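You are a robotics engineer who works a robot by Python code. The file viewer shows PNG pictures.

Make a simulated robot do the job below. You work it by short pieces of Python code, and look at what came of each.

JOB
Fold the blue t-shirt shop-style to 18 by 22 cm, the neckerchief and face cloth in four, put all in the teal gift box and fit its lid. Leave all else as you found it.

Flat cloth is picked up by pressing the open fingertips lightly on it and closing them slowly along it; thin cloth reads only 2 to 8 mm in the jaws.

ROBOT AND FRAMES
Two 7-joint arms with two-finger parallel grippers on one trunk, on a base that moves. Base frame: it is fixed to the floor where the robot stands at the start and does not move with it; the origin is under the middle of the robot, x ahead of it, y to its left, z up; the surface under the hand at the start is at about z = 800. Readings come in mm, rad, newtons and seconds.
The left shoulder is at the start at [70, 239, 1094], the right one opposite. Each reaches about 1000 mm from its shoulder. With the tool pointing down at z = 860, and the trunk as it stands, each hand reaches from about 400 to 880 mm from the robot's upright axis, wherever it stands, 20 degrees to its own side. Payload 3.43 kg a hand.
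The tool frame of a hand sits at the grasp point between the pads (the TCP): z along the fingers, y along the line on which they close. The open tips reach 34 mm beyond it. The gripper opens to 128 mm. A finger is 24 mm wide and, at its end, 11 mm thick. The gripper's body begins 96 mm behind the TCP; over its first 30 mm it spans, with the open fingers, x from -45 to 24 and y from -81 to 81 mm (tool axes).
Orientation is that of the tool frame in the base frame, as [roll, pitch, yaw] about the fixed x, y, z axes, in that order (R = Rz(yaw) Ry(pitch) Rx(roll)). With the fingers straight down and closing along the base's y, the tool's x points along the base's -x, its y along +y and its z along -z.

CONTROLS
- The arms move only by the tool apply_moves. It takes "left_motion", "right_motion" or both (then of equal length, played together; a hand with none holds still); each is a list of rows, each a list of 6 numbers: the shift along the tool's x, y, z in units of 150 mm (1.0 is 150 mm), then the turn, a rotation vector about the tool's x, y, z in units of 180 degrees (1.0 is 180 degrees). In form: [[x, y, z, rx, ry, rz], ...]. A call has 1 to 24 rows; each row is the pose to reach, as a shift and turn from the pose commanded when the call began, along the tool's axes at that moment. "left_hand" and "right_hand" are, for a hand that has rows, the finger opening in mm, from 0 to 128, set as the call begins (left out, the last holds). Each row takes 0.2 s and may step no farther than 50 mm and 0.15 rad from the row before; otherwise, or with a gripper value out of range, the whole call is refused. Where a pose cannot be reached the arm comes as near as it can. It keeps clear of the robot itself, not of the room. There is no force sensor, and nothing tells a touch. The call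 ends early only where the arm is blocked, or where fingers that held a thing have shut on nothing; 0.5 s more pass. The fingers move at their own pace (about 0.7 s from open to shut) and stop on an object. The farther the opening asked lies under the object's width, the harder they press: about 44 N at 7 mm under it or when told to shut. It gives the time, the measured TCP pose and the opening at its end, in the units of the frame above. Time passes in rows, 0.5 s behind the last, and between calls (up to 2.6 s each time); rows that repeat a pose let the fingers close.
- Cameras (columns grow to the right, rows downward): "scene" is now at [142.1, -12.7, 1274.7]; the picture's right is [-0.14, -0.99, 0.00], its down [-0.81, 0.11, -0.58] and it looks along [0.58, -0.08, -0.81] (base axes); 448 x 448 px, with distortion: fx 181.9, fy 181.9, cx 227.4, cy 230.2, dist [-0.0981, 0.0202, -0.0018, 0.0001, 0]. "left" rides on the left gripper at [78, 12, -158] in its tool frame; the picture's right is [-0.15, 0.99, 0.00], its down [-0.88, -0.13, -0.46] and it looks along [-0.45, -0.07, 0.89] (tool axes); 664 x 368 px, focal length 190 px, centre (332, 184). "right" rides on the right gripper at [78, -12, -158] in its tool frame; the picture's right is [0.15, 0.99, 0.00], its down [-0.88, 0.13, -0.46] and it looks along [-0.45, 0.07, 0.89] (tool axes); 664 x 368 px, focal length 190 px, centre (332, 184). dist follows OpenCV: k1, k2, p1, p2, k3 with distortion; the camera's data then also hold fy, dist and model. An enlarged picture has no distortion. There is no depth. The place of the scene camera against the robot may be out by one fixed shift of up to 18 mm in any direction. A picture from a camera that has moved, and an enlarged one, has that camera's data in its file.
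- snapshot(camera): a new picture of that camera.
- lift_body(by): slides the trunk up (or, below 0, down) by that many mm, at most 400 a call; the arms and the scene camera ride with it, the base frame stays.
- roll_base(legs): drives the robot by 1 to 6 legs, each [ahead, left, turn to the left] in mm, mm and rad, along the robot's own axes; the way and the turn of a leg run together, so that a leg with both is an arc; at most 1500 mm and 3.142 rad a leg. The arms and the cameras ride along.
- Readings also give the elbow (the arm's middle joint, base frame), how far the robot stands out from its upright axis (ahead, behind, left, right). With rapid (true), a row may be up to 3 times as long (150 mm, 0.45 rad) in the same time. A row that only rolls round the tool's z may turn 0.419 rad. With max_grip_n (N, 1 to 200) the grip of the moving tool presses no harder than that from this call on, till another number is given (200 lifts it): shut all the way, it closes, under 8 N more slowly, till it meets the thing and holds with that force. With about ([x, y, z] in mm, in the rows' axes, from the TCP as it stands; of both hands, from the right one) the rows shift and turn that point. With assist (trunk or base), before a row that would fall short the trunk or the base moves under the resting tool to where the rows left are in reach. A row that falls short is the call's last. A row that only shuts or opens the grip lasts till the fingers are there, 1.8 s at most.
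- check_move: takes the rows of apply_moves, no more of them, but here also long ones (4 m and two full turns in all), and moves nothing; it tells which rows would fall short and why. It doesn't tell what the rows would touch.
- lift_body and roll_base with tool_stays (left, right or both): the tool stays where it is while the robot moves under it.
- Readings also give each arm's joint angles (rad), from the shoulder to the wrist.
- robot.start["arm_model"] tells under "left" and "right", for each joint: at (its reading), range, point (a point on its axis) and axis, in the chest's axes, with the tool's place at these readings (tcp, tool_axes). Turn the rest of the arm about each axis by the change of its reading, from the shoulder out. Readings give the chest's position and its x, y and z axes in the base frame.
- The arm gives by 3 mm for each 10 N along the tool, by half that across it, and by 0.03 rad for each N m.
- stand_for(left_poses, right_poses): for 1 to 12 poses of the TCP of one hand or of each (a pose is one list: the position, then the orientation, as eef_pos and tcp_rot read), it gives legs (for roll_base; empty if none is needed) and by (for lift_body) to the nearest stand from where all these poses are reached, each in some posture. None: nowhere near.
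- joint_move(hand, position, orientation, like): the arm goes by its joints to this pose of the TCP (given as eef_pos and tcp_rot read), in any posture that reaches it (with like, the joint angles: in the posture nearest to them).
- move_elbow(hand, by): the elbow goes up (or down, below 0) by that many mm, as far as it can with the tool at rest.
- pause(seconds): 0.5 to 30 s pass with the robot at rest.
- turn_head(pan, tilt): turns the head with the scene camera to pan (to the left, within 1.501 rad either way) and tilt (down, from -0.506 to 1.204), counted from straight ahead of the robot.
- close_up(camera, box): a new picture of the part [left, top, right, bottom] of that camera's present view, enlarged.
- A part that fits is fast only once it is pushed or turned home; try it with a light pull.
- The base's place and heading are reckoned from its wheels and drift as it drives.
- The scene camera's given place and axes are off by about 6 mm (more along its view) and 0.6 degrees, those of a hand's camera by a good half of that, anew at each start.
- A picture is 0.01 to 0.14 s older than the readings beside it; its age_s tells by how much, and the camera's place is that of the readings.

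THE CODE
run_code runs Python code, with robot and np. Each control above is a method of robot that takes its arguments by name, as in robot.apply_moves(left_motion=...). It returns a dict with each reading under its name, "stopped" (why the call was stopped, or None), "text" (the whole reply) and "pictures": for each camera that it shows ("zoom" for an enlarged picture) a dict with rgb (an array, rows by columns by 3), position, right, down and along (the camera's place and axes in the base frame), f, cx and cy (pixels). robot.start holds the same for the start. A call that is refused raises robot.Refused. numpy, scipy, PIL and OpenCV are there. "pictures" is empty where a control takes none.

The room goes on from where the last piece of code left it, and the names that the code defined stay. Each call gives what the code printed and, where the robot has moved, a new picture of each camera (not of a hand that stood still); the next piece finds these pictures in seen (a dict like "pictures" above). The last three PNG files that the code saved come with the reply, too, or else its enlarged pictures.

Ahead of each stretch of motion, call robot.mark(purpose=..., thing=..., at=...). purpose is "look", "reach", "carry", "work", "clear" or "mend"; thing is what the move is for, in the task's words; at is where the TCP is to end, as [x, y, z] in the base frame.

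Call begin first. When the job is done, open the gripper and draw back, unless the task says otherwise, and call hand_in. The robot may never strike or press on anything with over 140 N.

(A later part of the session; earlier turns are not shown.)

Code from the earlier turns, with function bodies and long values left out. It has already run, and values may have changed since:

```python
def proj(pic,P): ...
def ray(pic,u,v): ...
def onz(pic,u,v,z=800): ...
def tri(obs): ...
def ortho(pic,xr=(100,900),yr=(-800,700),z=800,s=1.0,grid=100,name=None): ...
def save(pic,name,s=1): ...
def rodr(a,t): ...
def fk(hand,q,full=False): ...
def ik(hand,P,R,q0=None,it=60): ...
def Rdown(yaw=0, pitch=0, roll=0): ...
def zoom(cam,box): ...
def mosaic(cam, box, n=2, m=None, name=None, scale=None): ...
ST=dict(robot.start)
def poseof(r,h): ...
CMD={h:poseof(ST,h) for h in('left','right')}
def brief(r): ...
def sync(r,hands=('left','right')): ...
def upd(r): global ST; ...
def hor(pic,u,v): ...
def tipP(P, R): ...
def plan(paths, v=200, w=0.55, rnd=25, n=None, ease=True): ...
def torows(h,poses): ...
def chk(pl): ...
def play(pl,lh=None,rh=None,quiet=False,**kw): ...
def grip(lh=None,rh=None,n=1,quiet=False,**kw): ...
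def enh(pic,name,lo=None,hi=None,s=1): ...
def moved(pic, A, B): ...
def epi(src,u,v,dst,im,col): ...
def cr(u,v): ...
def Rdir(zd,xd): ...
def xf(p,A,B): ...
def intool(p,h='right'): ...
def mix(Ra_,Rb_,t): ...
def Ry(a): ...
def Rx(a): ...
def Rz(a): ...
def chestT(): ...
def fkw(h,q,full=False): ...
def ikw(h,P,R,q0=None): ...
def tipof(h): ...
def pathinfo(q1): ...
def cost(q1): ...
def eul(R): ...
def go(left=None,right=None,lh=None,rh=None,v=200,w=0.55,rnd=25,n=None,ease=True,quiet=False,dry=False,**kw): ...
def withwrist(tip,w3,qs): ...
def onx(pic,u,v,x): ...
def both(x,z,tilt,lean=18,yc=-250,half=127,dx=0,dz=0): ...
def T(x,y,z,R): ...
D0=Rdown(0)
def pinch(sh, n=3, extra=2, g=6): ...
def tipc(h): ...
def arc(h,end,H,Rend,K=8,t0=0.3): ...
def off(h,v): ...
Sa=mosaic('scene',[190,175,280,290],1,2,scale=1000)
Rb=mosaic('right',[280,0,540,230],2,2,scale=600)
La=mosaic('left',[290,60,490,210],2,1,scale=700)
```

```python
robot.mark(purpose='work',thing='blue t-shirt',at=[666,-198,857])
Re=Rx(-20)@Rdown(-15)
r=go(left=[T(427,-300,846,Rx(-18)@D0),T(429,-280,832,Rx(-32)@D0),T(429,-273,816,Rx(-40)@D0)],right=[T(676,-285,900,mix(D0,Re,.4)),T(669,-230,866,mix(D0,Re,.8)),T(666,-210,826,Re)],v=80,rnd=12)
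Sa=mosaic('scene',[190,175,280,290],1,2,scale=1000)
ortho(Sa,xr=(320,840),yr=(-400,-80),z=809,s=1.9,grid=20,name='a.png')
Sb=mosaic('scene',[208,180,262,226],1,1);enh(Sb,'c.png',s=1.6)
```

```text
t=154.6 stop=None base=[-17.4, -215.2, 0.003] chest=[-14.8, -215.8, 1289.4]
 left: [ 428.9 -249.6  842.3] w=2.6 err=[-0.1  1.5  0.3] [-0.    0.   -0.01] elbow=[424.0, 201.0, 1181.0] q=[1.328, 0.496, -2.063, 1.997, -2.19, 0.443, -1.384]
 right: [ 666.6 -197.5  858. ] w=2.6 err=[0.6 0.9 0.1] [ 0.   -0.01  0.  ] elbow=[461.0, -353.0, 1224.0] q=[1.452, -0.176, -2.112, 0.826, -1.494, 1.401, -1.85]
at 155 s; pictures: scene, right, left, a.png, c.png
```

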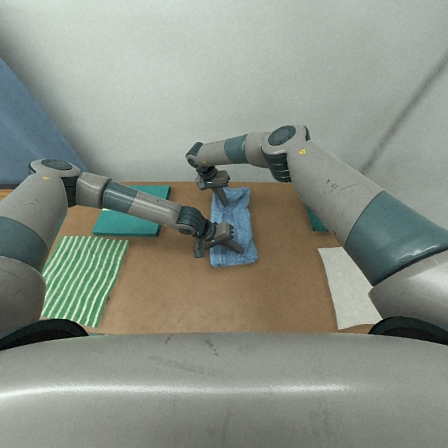

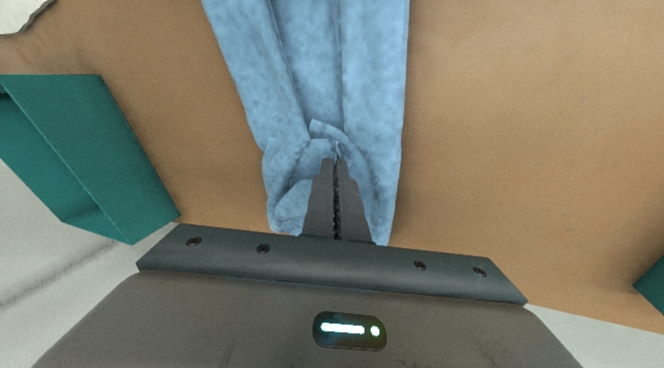

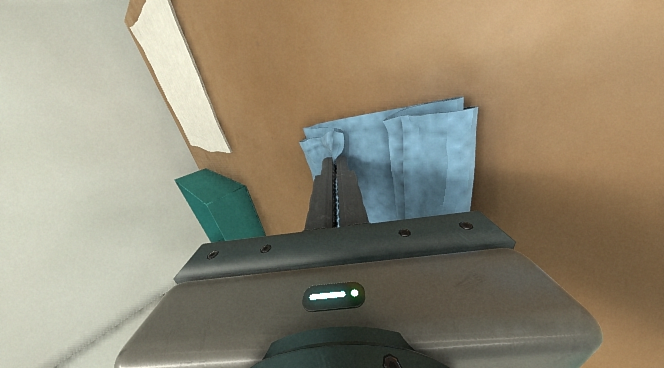

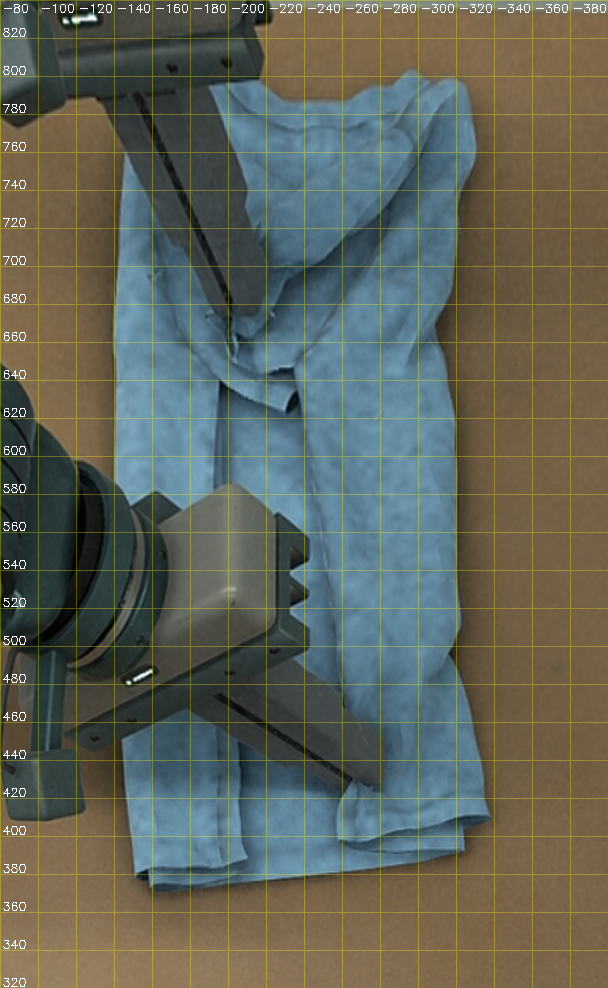

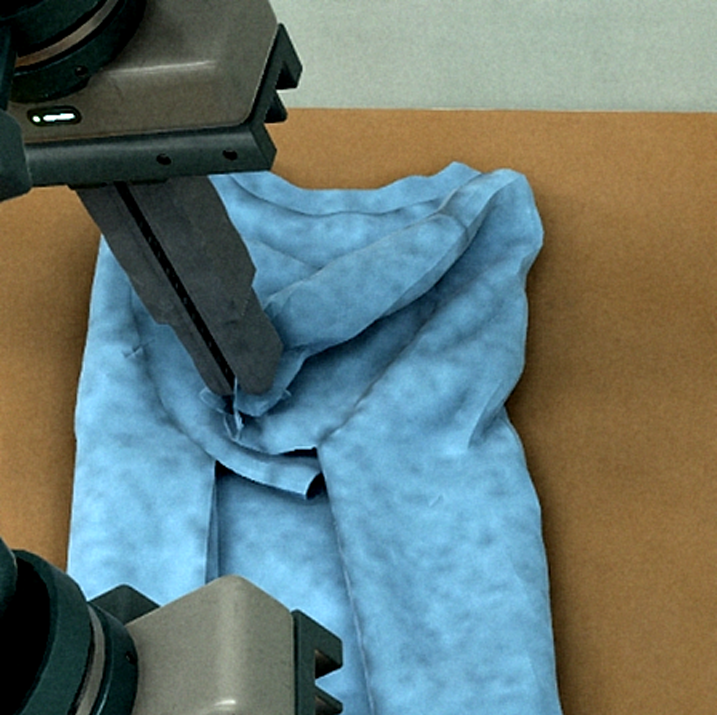

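```python
r=go(left=[(CMD['left'][0]+[-5,5,0],CMD['left'][1])],right=[(CMD['right'][0]+[-9,-14,-3],CMD['right'][1])],v=30,quiet=True)
robot.mark(purpose='clear',thing='blue t-shirt',at=[700,-330,930])
r=play({'left':[off('left',[0,-4,0]),off('left',[0,-7,-1])],'right':[off('right',[0,-2,0]),off('right',[0,-4,-1])]},lh=20,rh=22,quiet=True,max_grip_n=200)
Lw=[(off('left',[0,3,-32])[0]+[0,8,0],CMD['left'][1]),T(470,-90,885,Rx(-25)@Rdown(10)),T(680,-70,890,Rdown(55))]
Rw=[(off('right',[0,2,-34])[0]+[0,4,0],CMD['right'][1]),T(670,-290,890,Rx(-5)@Rdown(-30)),T(700,-400,890,Rdown(-55))]
r=go(left=Lw,right=Rw,v=180,rnd=25)
Sa=mosaic('scene',[190,175,280,290],1,2,scale=1000)
ortho(Sa,xr=(320,860),yr=(-400,-80),z=809,s=1.9,grid=20,name='a.png')
La=mosaic('left',[150,0,400,230],2,2,scale=600);enh(La,'b.png')
Ra=mosaic('right',[270,0,520,230],2,2,scale=600);enh(Ra,'c.png')
```

```text
t=161.5 stop=None base=[-17.4, -215.2, 0.003] chest=[-14.1, -217.2, 1289.2]
 left: [680.3 -69.1 923.6] w=19.6 err=[ 0.3  0.9 -0.4] [-0. -0. -0.] elbow=[460.0, 144.0, 1316.0] q=[1.677, 0.351, -2.149, 1.332, -1.321, 1.072, -1.297]
 right: [ 700.8 -399.6  923.8] w=21.5 err=[ 0.8  0.4 -0.2] [ 0. -0.  0.] elbow=[454.0, -600.0, 1291.0] q=[1.609, 0.412, -2.025, 1.255, -1.393, 1.164, -1.381]
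at 162 s; pictures: scene, right, left, a.png, b.png, c.png
```

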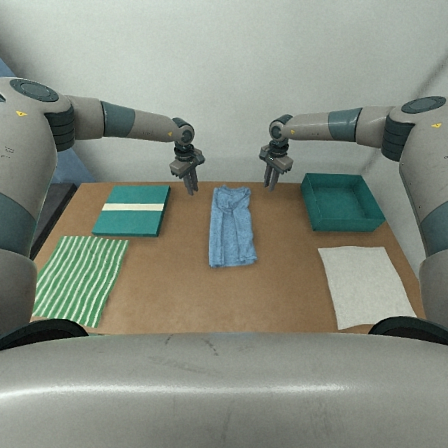

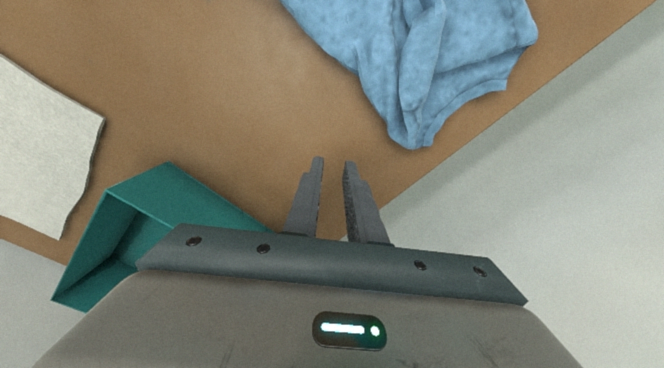

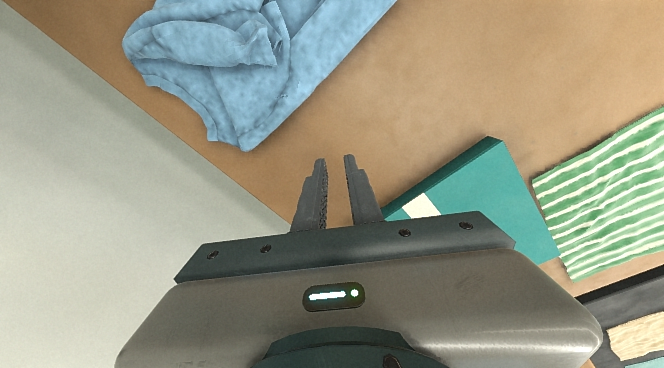

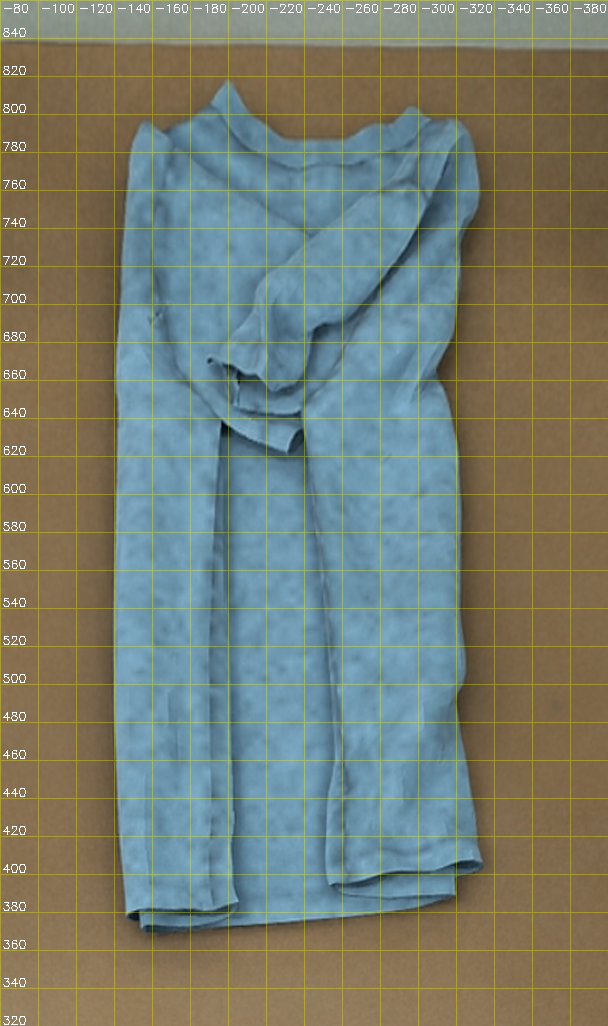

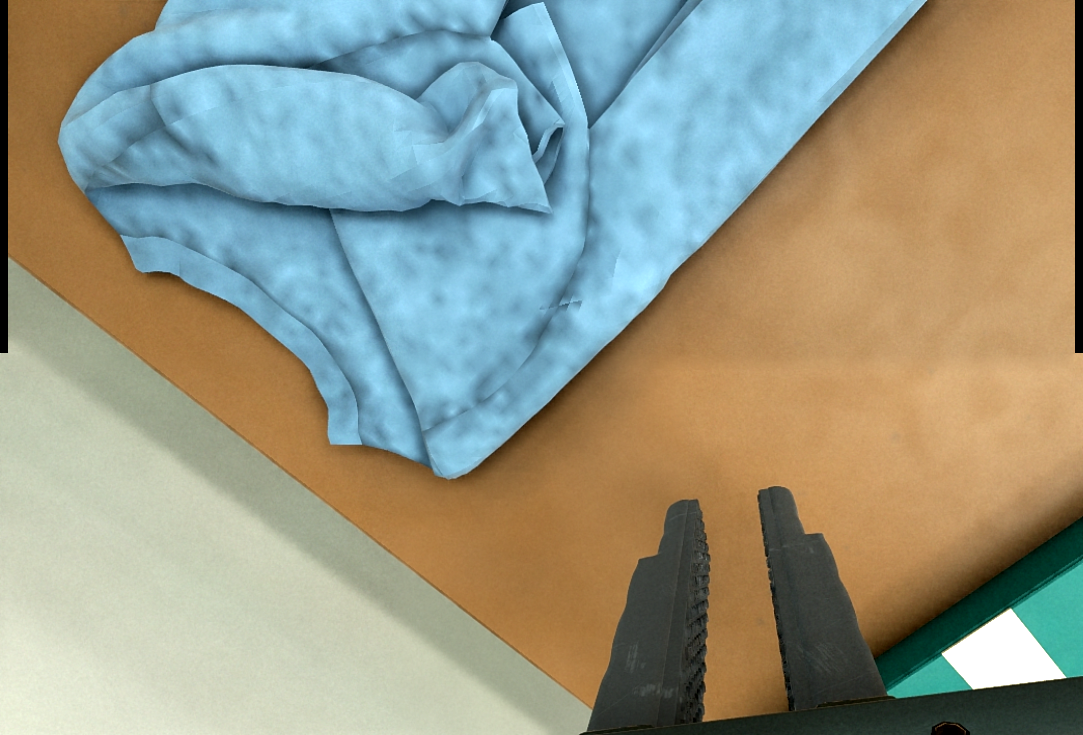

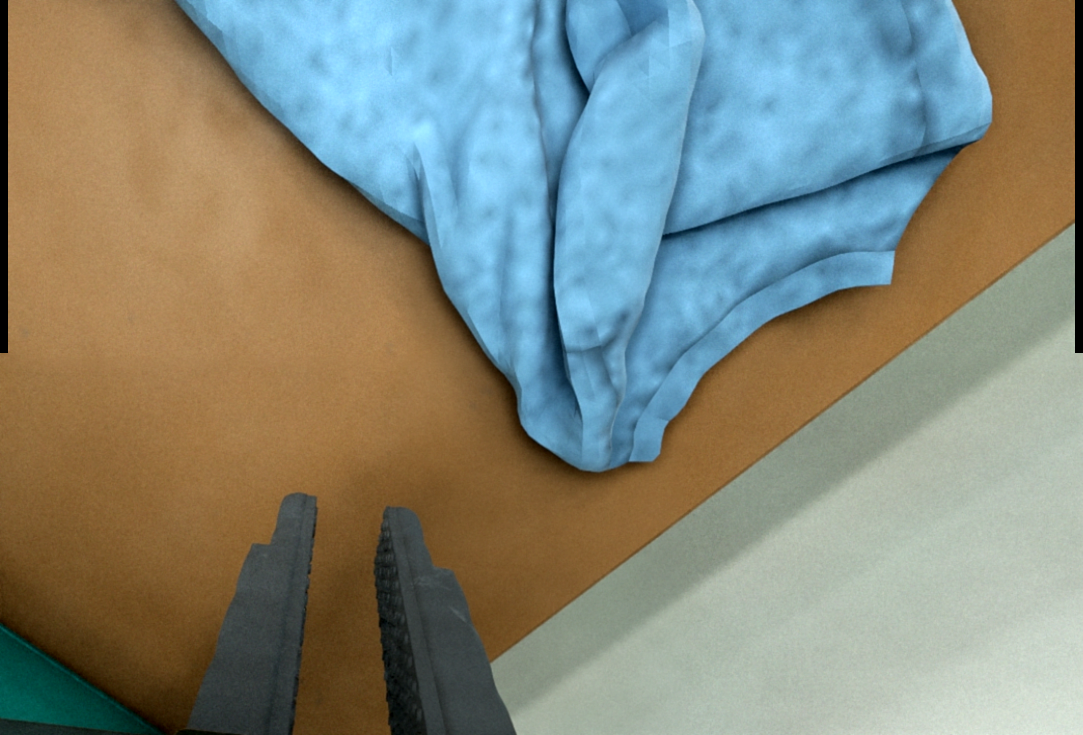

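```python
Sb=mosaic('scene',[205,180,262,226],1,1)
for nm,obs in [('neckL',[(La,330,444),(Ra,891,284)]),('neckR',[(La,137,271),(Ra,655,461)]),('cornerL',[(La,452,478),(Ra,990,128)]),('cornerL2',[(La,427,460),(Ra,958,148)]),('cornerR',[(La,75,180),(Ra,598,471)]),('cross',[(La,332,210),(Ra,663,235)]),('shpt',[(La,152,88),(Ra,570,349)])]:
    p,e=tri(obs);print(nm,p,e)
c0=np.array(ST['chest position'])
for dz in (0,-40,-80,-120):
    s=[]
    for x,z,tilt in[(780,804,0),(780,804,5),(392,822,-15),(392,822,-25),(392,822,-35)]:
        a,b=both(x,z,tilt,lean=15,yc=-238,half=76)
        e=max(ik('left',a[0]-c0-[0,0,dz],a[1],ST['left_joint angles'])[1],ik('right',b[0]-c0-[0,0,dz],b[1],ST['right_joint angles'])[1]);s.append(round(e,3))
    print(dz,s)
```

```text
neckL [ 803.44 -197.44  818.22] [3.1, 3.1]
neckR [ 808.98 -297.74  798.16] [2.8, 2.8]
cornerL [ 779.1  -150.86  816.94] [4.3, 4.3]
cornerL2 [ 776.61 -163.05  820.56] [2.9, 2.9]
cornerR [ 787.62 -320.37  809.31] [2.5, 2.5]
cross [ 725.68 -246.64  810.39] [3.7, 3.7]
shpt [ 730.15 -299.69  826.73] [1.5, 1.5]
0 [np.float64(0.013), np.float64(0.102), np.float64(0.0), np.float64(0.0), np.float64(0.345)]
-40 [np.float64(0.0), np.float64(0.067), np.float64(0.0), np.float64(0.039), np.float64(0.192)]
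-80 [np.float64(0.001), np.float64(0.024), np.float64(0.02), np.float64(0.109), np.float64(0.171)]
-120 [np.float64(0.0), np.float64(0.001), np.float64(0.062), np.float64(0.161), np.float64(0.242)]
at 162 s; pictures: 376_zoom.png
```

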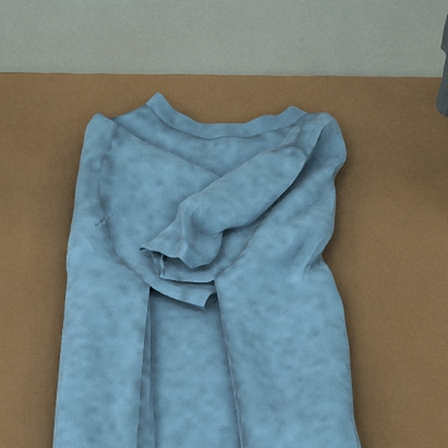

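```python
robot.mark(purpose='reach',thing='blue t-shirt',at=[778,-238,880])
r=robot.lift_body(by=-130,tool_stays='both');upd(r);brief(r);sync(r)
def RLR(tilt,lean):return Ry(tilt)@Rdown(90)@Ry(lean),Ry(tilt)@Rdown(-90)@Ry(lean)
Rl,Rr_=RLR(7,16)
go(left=[T(772,-160,845,Rl),T(772,-160,803,Rl)],right=[T(779,-317,845,Rr_),T(779,-317,803,Rr_)],dry=True)
r=go(left=[T(772,-160,845,Rl)],right=[T(779,-317,845,Rr_)],lh=46,rh=48,v=120)
La=mosaic('left',[260,90,410,210],1,1)
Ra=mosaic('right',[260,90,410,210],1,1)
ortho(La,xr=(700,840),yr=(-260,-100),z=808,s=3.5,grid=20,name='a.png')
ortho(Ra,xr=(700,840),yr=(-380,-220),z=808,s=3.5,grid=20,name='b.png');
```

```text
t=164.0 stop=None base=[-17.4, -215.2, 0.003] chest=[-14.9, -217.3, 1159.7]
 left: [680.8 -68.7 924.3] w=19.6 err=[0.8 1.3 0.3] [-0. -0. -0.] elbow=[443.0, 158.0, 1262.0] q=[1.862, 0.387, -2.086, 1.388, -1.216, 1.237, -1.314]
 right: [ 699.9 -399.7  925.1] w=21.5 err=[-0.1  0.3  1.1] [-0.  0.  0.] elbow=[442.0, -614.0, 1236.0] q=[1.792, 0.447, -1.972, 1.318, -1.297, 1.332, -1.381]
9 rows every row is in reach
t=166.6 stop=None base=[-17.5, -215.2, 0.003] chest=[-14.1, -217.3, 1159.7]
 left: [ 778.  -151.3  876.2] w=45.5 err=[ 2.  -0.7 -1.2] [ 0.  0. -0.] elbow=[478.0, 9.0, 1148.0] q=[1.571, 0.037, -1.943, 0.447, -0.929, 1.426, -1.225]
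 right: [ 787.  -325.1  877. ] w=47.7 err=[ 4.   1.3 -0.4] [ 0.   -0.    0.01] elbow=[479.0, -459.0, 1141.0] q=[1.546, 0.082, -1.834, 0.393, -1.031, 1.477, -1.292]
at 167 s; pictures: scene, right, left, a.png, b.png
```

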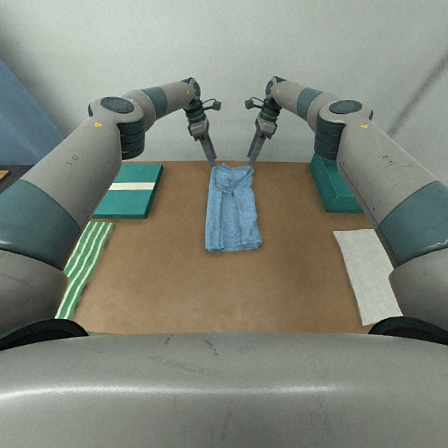

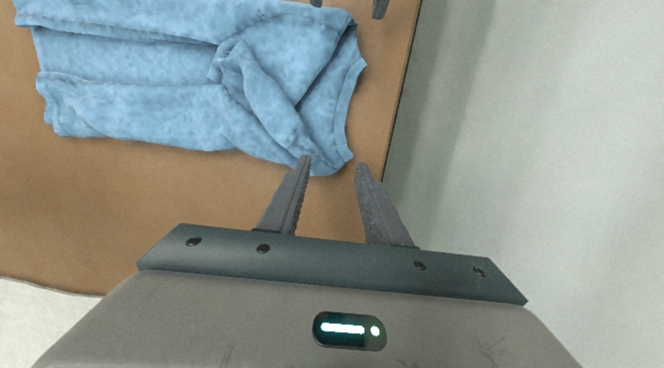

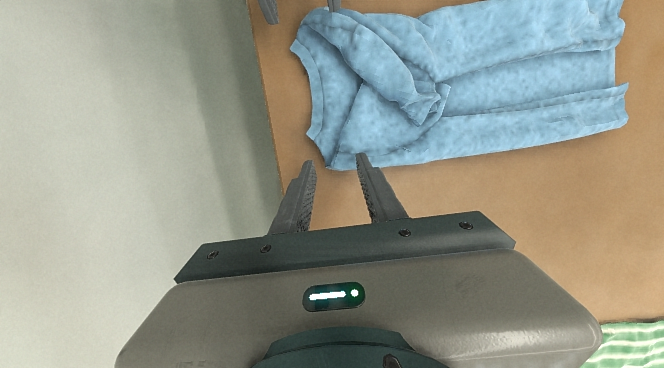

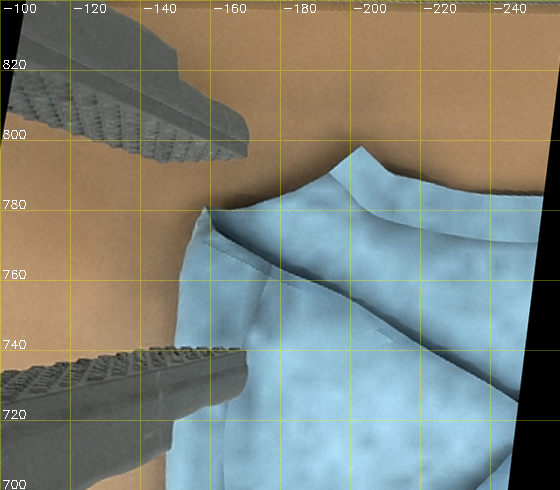

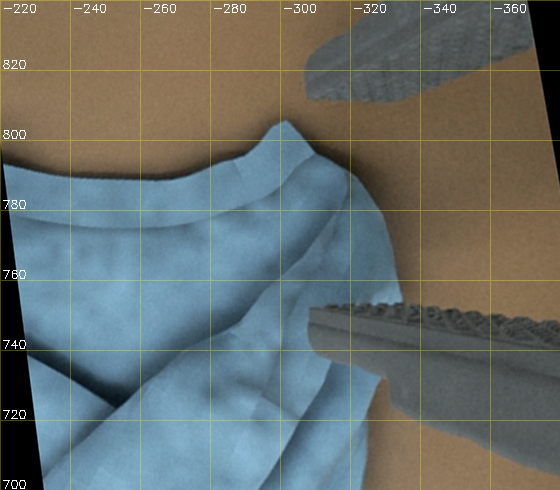

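```python
sync(ST)
Rl,Rr_=RLR(6,10)
robot.mark(purpose='reach',thing='blue t-shirt',at=[772,-240,840])
r=go(left=[T(767,-164,805.5,Rl)],right=[T(776,-318,806,Rr_)],v=50)
La=mosaic('left',[275,115,395,205],1,1)
Ra=mosaic('right',[275,115,395,205],1,1)
save(np.hstack([La['rgb'][:,60:600],Ra['rgb'][:,60:600]]),'a.png')
```

```text
t=169.3 stop=None base=[-17.4, -215.2, 0.003] chest=[-14.3, -217.4, 1159.7]
 left: [ 768.4 -157.7  839. ] w=45.9 err=[-2.1  0.4  0.2] [0. 0. 0.] elbow=[478.0, 5.0, 1139.0] q=[1.555, 0.026, -2.0, 0.532, -0.998, 1.358, -1.136]
 right: [ 775.5 -324.   839.6] w=47.4 err=[-4.  -0.1  0.3] [ 0.01  0.   -0.  ] elbow=[478.0, -472.0, 1134.0] q=[1.532, 0.11, -1.892, 0.546, -1.101, 1.395, -1.18]
at 169 s; pictures: scene, right, left, a.png
```

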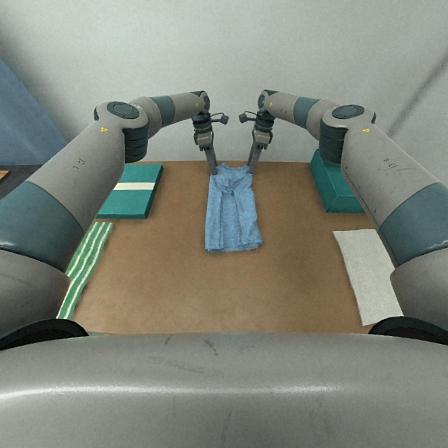

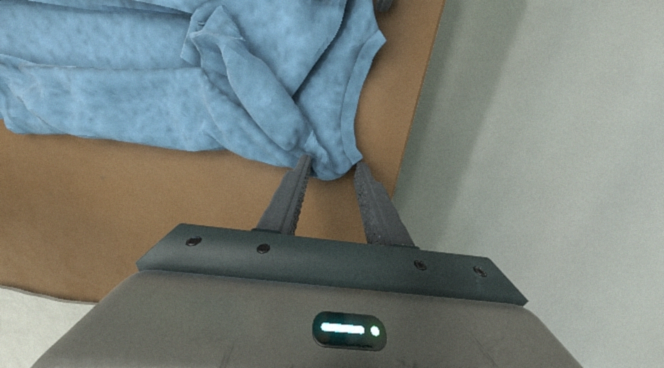

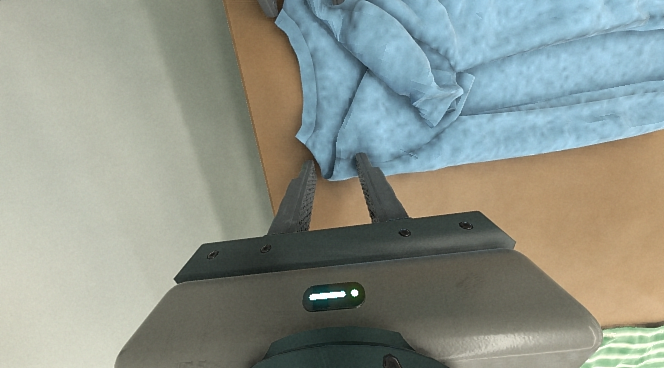

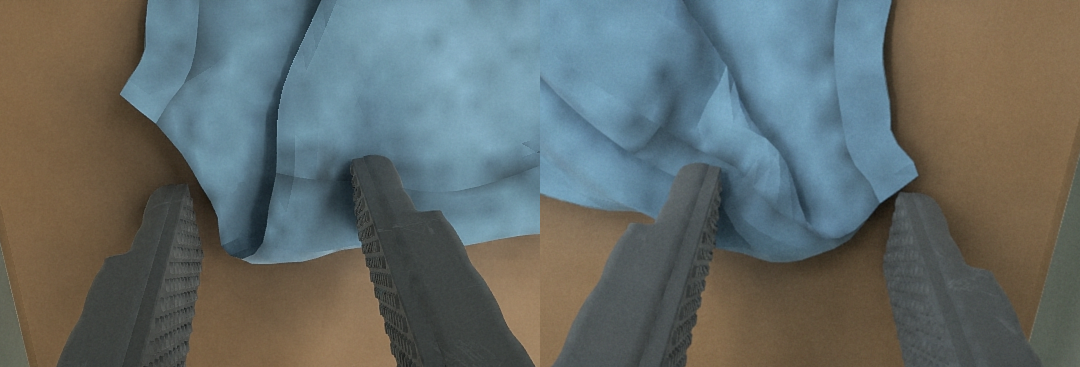

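```python
sync(ST)
robot.mark(purpose='work',thing='blue t-shirt',at=[755,-240,838])
r=pinch({'left':[-14,0,-1.5],'right':[-14,0,-1.5]},n=9,extra=2)
La=mosaic('left',[275,100,395,205],1,1)
Ra=mosaic('right',[275,100,395,205],1,1)
print(La['rgb'].shape,Ra['rgb'].shape)
save(np.hstack([La['rgb'][:,60:600],Ra['rgb'][:,60:600]]),'a.png')
```

```text
t=172.3 stop=None base=[-17.4, -215.2, 0.003] chest=[-15.0, -217.4, 1159.7]
 left: [ 752.3 -157.   838.7] w=6.7 err=[-2.1  0.7  1.2] [-0.  0. -0.] elbow=[478.0, 33.0, 1152.0] q=[1.585, 0.093, -2.009, 0.709, -1.014, 1.3, -1.049]
 right: [ 760.3 -324.3  838.6] w=4.4 err=[-1.2 -0.3  0.5] [-0. -0. -0.] elbow=[476.0, -502.0, 1143.0] q=[1.555, 0.18, -1.901, 0.721, -1.117, 1.342, -1.087]
(368, 664, 3) (368, 664, 3)
at 172 s; pictures: scene, right, left, a.png
```

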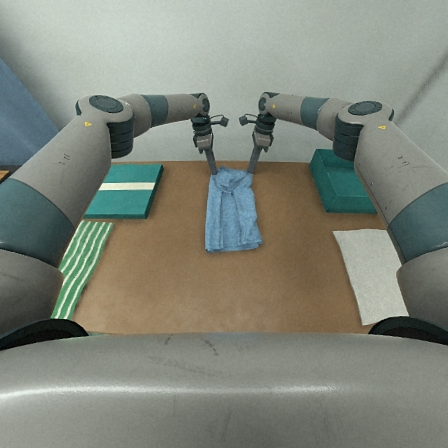

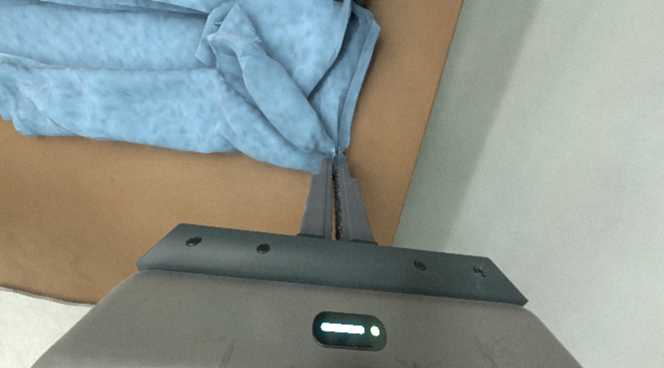

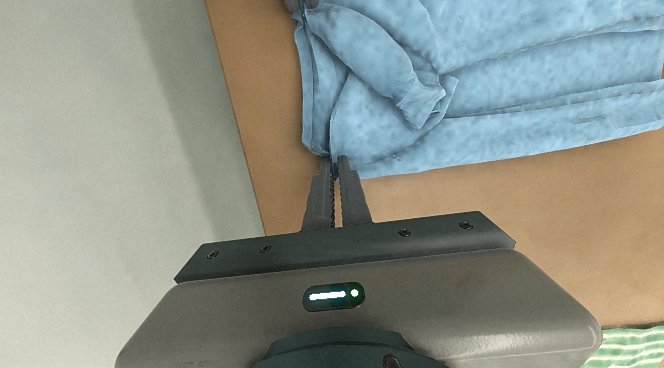

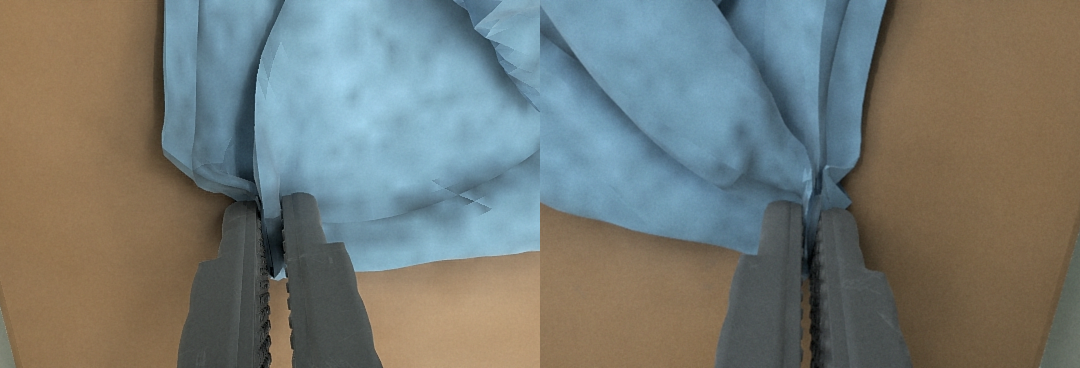

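```python
def pair(x,z,tilt,lean=12,yl=-163,yr=-317,dx=0):
    Rl,Rr_=RLR(tilt,lean);return T(x-dx/2,yl,z,Rl),T(x+dx/2,yr,z,Rr_)
print(tipc('left'),tipc('right'))
robot.mark(purpose='work',thing='blue t-shirt',at=[385,-240,850])
ws=[pair(742,850,4,dx=7),pair(700,915,0,dx=6),pair(640,952,-3,dx=5),pair(575,962,-6,dx=4)]
r=go(left=[w_[0] for w_ in ws],right=[w_[1] for w_ in ws],v=110,rnd=15,max_grip_n=20)
r=robot.lift_body(by=150,tool_stays='both');upd(r);brief(r);sync(r)
Sa=mosaic('scene',[185,150,285,290],1,2,scale=900);enh(Sa,'a.png')
```

```text
[ 750.91 -163.53  804.19] [ 757.95 -317.87  804.85]
t=176.5 stop=None base=[-17.4, -215.2, 0.003] chest=[-15.7, -217.4, 1159.1]
 left: [ 569.  -155.2  995.9] w=5.2 err=[-0.5  0.7  0.8] [-0.01  0.   -0.  ] elbow=[401.9, 181.0, 1346.0] q=[2.098, 0.442, -2.114, 1.873, -1.206, 0.935, -0.349]
 right: [ 573.7 -323.9  994.6] w=4.1 err=[ 0.2  0.2 -0.5] [-0.01  0.   -0.  ] elbow=[397.0, -665.0, 1303.0] q=[1.997, 0.579, -1.976, 1.888, -1.302, 1.091, -0.37]
t=179.4 stop=None base=[-17.5, -215.2, 0.003] chest=[-14.8, -217.4, 1310.5]
 left: [ 568.9 -155.2  994.7] w=5.2 err=[-0.6  0.7 -0.4] [-0.01  0.   -0.  ] elbow=[442.0, 157.0, 1418.0] q=[1.888, 0.377, -2.264, 1.866, -1.496, 0.719, -0.195]
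 right: [ 573.  -323.9  993.7] w=4.1 err=[-0.5  0.2 -1.4] [-0.01 -0.   -0.  ] elbow=[427.0, -652.0, 1375.0] q=[1.782, 0.541, -2.108, 1.887, -1.587, 0.885, -0.257]
at 179 s; pictures: scene, right, left, a.png
```

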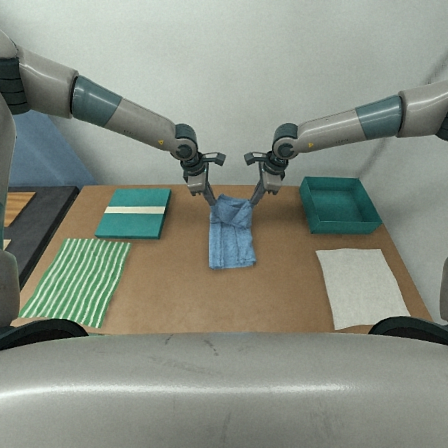

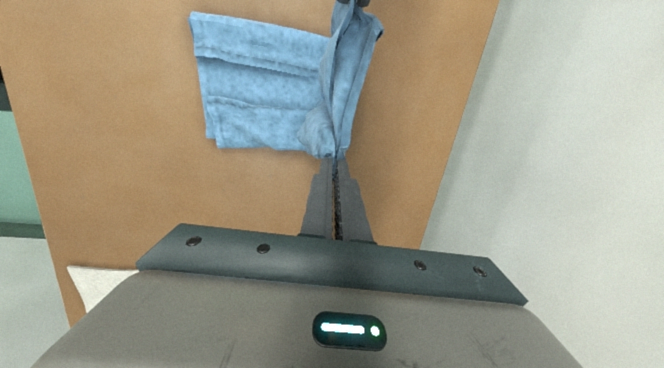

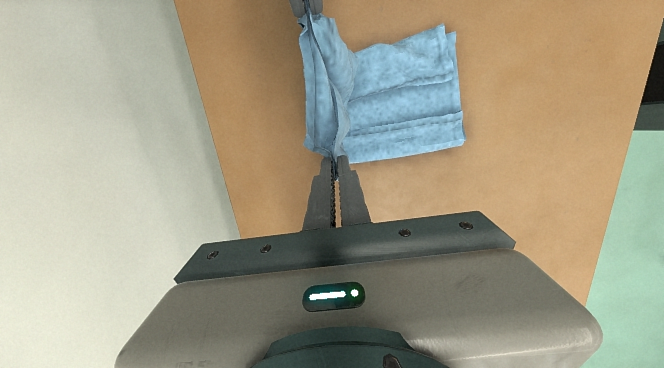

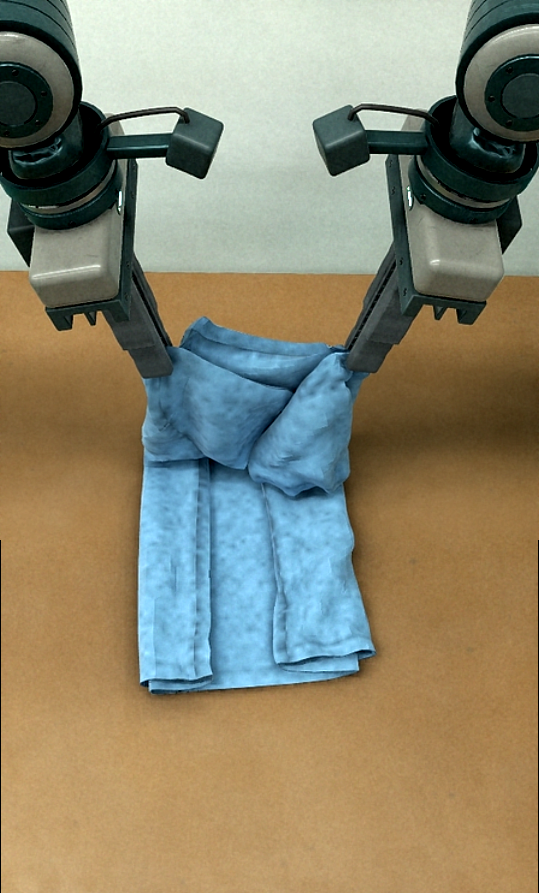

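```python
ws=[pair(505,950,-12,dx=2),pair(445,912,-20),pair(412,865,-27),pair(400,826,-30)]
r=go(left=[w_[0] for w_ in ws],right=[w_[1] for w_ in ws],v=100,rnd=15)
Sa=mosaic('scene',[185,200,285,300],2,2,scale=1200);enh(Sa,'a.png')
La=mosaic('left',[130,0,400,200],2,2,scale=600);enh(La,'b.png')
Ra=mosaic('right',[270,0,540,200],2,2,scale=600);enh(Ra,'c.png')
```

```text
Traceback (most recent call last):
  File "code78", line 3, in <module>
    r=go(left=[w_[0] for w_ in ws],right=[w_[1] for w_ in ws],v=100,rnd=15)
  File "code38", line 7, in go
    if 'every row is in reach' not in t: raise RuntimeError(t)
                                         ^^^^^^^^^^^^^^^^^^^^^
RuntimeError: left hand would fall short: row 15 (row 15: joint 5 at its end (1 is at the shoulder); short by 9.0 mm and 0.017 rad; another posture of the arm reaches the last pose; with assist the robot looks for a place from which the rows are in reach)
right hand would fall short: row 14, 15 (row 14: joint 5 at its end (1 is at the shoulder); short by 9.0 mm and 0.017 rad; another posture of the arm reaches the last pose; with assist the robot looks for a place from which the rows are in reach)
at 179 s; pictures: scene
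```

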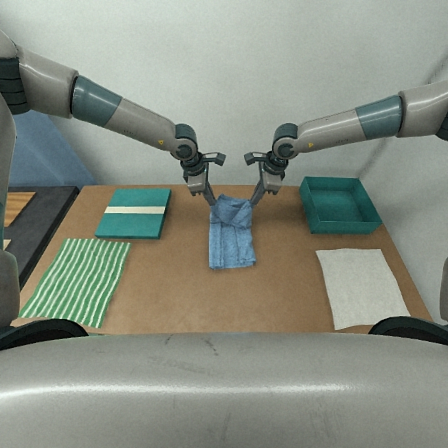

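```python
for tl in(-27,-24,-21):
    ws=[pair(505,950,-11,dx=2),pair(445,912,tl*.7,lean=11),pair(412,865,tl*.92,lean=10),pair(400,826,tl,lean=10)]
    ws2=ws+[pair(380,822,tl,lean=10)]
    t=chk(plan({'left':[w_[0] for w_ in ws2],'right':[w_[1] for w_ in ws2]},v=100,rnd=15));print(tl,t[:120])
    if 'every row' in t:break
r=go(left=[w_[0] for w_ in ws],right=[w_[1] for w_ in ws],v=100,rnd=15)
Sa=mosaic('scene',[185,200,285,300],2,2,scale=1200);enh(Sa,'a.png')
La=mosaic('left',[130,0,400,200],2,2,scale=600);enh(La,'b.png')
Ra=mosaic('right',[270,0,540,200],2,2,scale=600);enh(Ra,'c.png')
```

```text
-27 right hand would fall short: row 15, 16 (row 15: joint 5 at its end (1 is at the shoulder); short by 5.0 mm and 0.0 rad;
-24 every row is in reach
t=183.0 stop=None base=[-17.5, -215.2, 0.003] chest=[-16.1, -217.4, 1309.7]
 left: [ 386.4 -156.6  857. ] w=5.2 err=[0.  0.5 0.4] [-0.   -0.01 -0.01] elbow=[437.0, 163.0, 1191.0] q=[1.321, 0.394, -2.199, 2.351, -2.737, 1.37, 0.648]
 right: [ 386.7 -322.9  857.8] w=4.1 err=[0.3 0.  1.2] [ 0.   -0.    0.01] elbow=[402.0, -665.0, 1179.0] q=[1.262, 0.572, -2.143, 2.396, -2.784, 1.347, 0.506]
at 184 s; pictures: scene, right, left, a.png, b.png, c.png
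```

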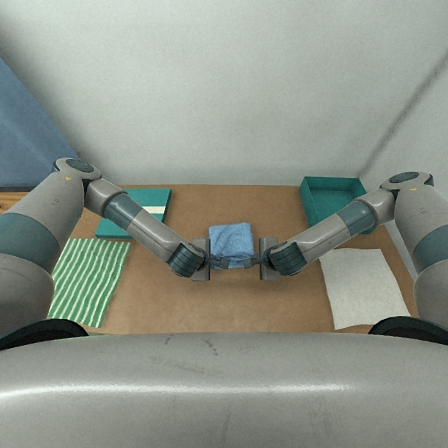

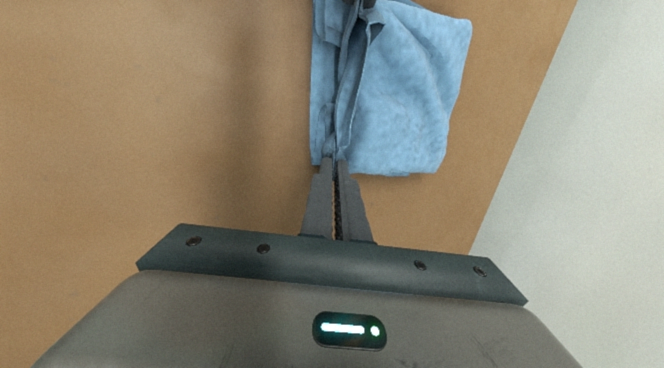

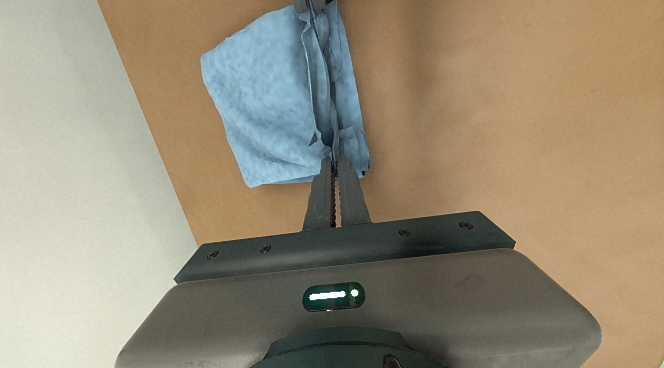

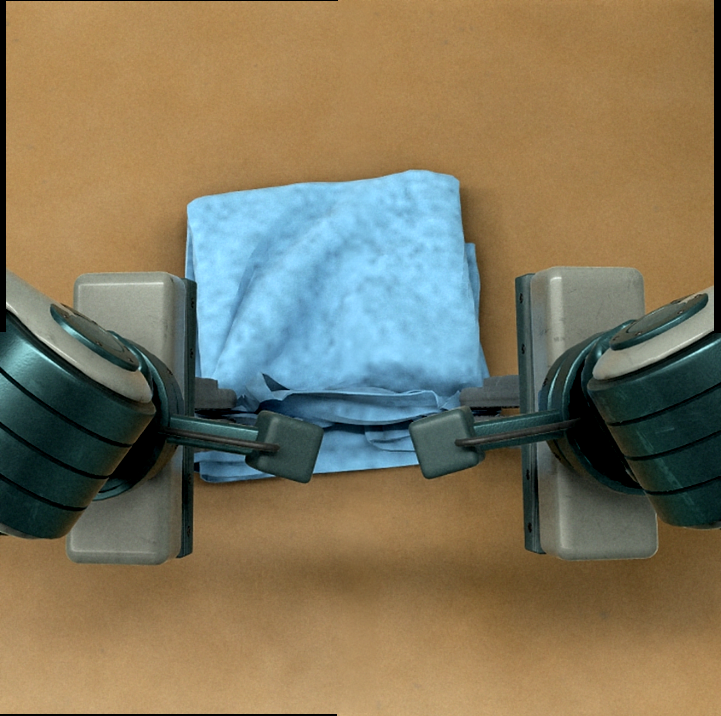

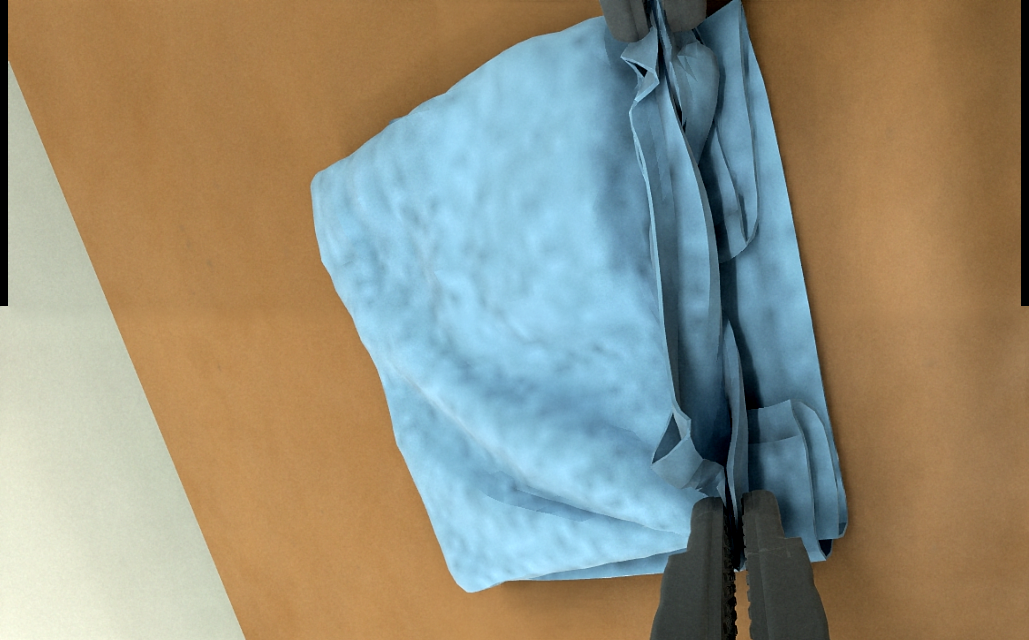

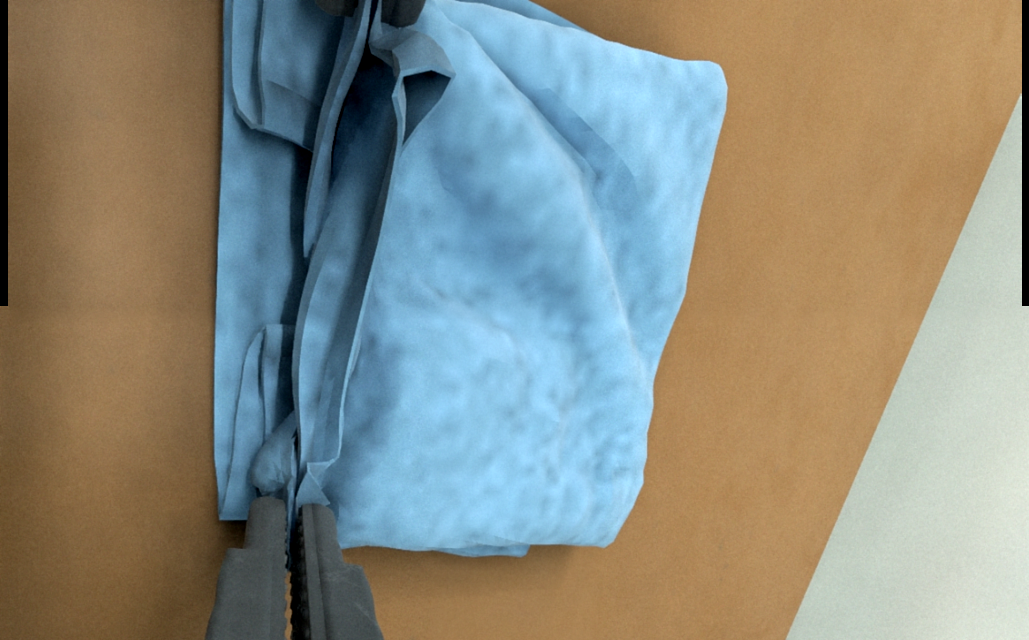

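```python
for nm,obs in [('foldL',[(La,465,590),(Ra,722,66),(Sa,188,204)]),('foldR',[(La,312,181),(Ra,610,545),(Sa,458,178)]),('hemR',[(La,741,0),(Ra,220,519)]),('collarL',[(La,653,463),(Ra,455,74),(Sa,263,373)]),('flapL',[(La,792,400),(Ra,248,128)]),('bumpR',[(Ra,527,555),(Sa,474,243)])]:
    p,e=tri(obs);print(nm,p,e)
ortho(Sa,xr=(320,620),yr=(-380,-100),z=815,s=2.4,grid=20,name='a.png');
```

```text
foldL [ 549.95 -136.2   825.86] [5.2, 3.9, 2.9]
foldR [ 578.52 -317.71  819.26] [4.5, 4.3, 0.1]
hemR [ 389.52 -322.83  788.68] [1.7, 1.7]
collarL [ 413.98 -189.75  853.63] [4.8, 1.9, 3.4]
flapL [ 375.82 -201.57  815.01] [0.5, 0.5]
bumpR [ 523.64 -323.83  825.02] [0.0, 0.0]
at 184 s; pictures: a.png
```

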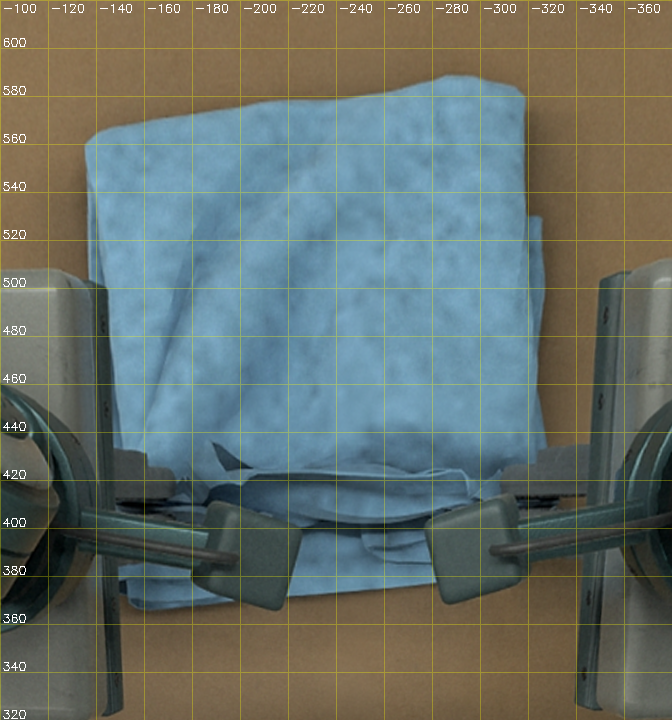

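```python
a,b=pair(400,825,-24,lean=10,yl=-161,yr=-318);b=pair(388,825,-24,lean=10,yl=-161,yr=-318)[1]
r=go(left=[a],right=[b],v=30,quiet=True)
robot.mark(purpose='clear',thing='blue t-shirt',at=[350,-240,900])
a=pair(392,827,-22,lean=10,yl=-161,yr=-318)[0];b=pair(380,827,-22,lean=10,yl=-161,yr=-318)[1]
r=play(plan({'left':[a],'right':[b]},n=2),lh=24,rh=24,quiet=True,max_grip_n=200)
ws=[pair(362,826,-12,lean=10,yl=-161,yr=-318,dx=-12),pair(340,828,-5,lean=11,yl=-158,yr=-321,dx=-10),pair(345,880,0,lean=12,yl=-120,yr=-360)]
r=go(left=[w_[0] for w_ in ws],right=[w_[1] for w_ in ws],v=80,rnd=10)
Sa=mosaic('scene',[185,200,285,300],2,2,scale=1200);enh(Sa,'a.png')
La=mosaic('left',[130,0,400,200],2,2,scale=600);enh(La,'b.png')
Ra=mosaic('right',[270,0,540,200],2,2,scale=600);enh(Ra,'c.png')
```

```text
t=188.2 stop=None base=[-17.4, -215.2, 0.003] chest=[-16.0, -217.4, 1308.7]
 left: [ 344.7 -112.3  914.2] w=24.1 err=[-0.3  0.6  0.9] [ 0. -0.  0.] elbow=[421.0, 234.9, 1283.0] q=[1.55, 0.579, -2.159, 2.414, -2.147, 1.011, 0.401]
 right: [ 345.2 -367.2  914.1] w=24.1 err=[ 0.2 -0.1  0.8] [-0.  0.  0.] elbow=[381.0, -728.0, 1273.0] q=[1.513, 0.75, -2.128, 2.438, -2.129, 1.03, 0.241]
at 188 s; pictures: scene, right, left, a.png, b.png, c.png
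```

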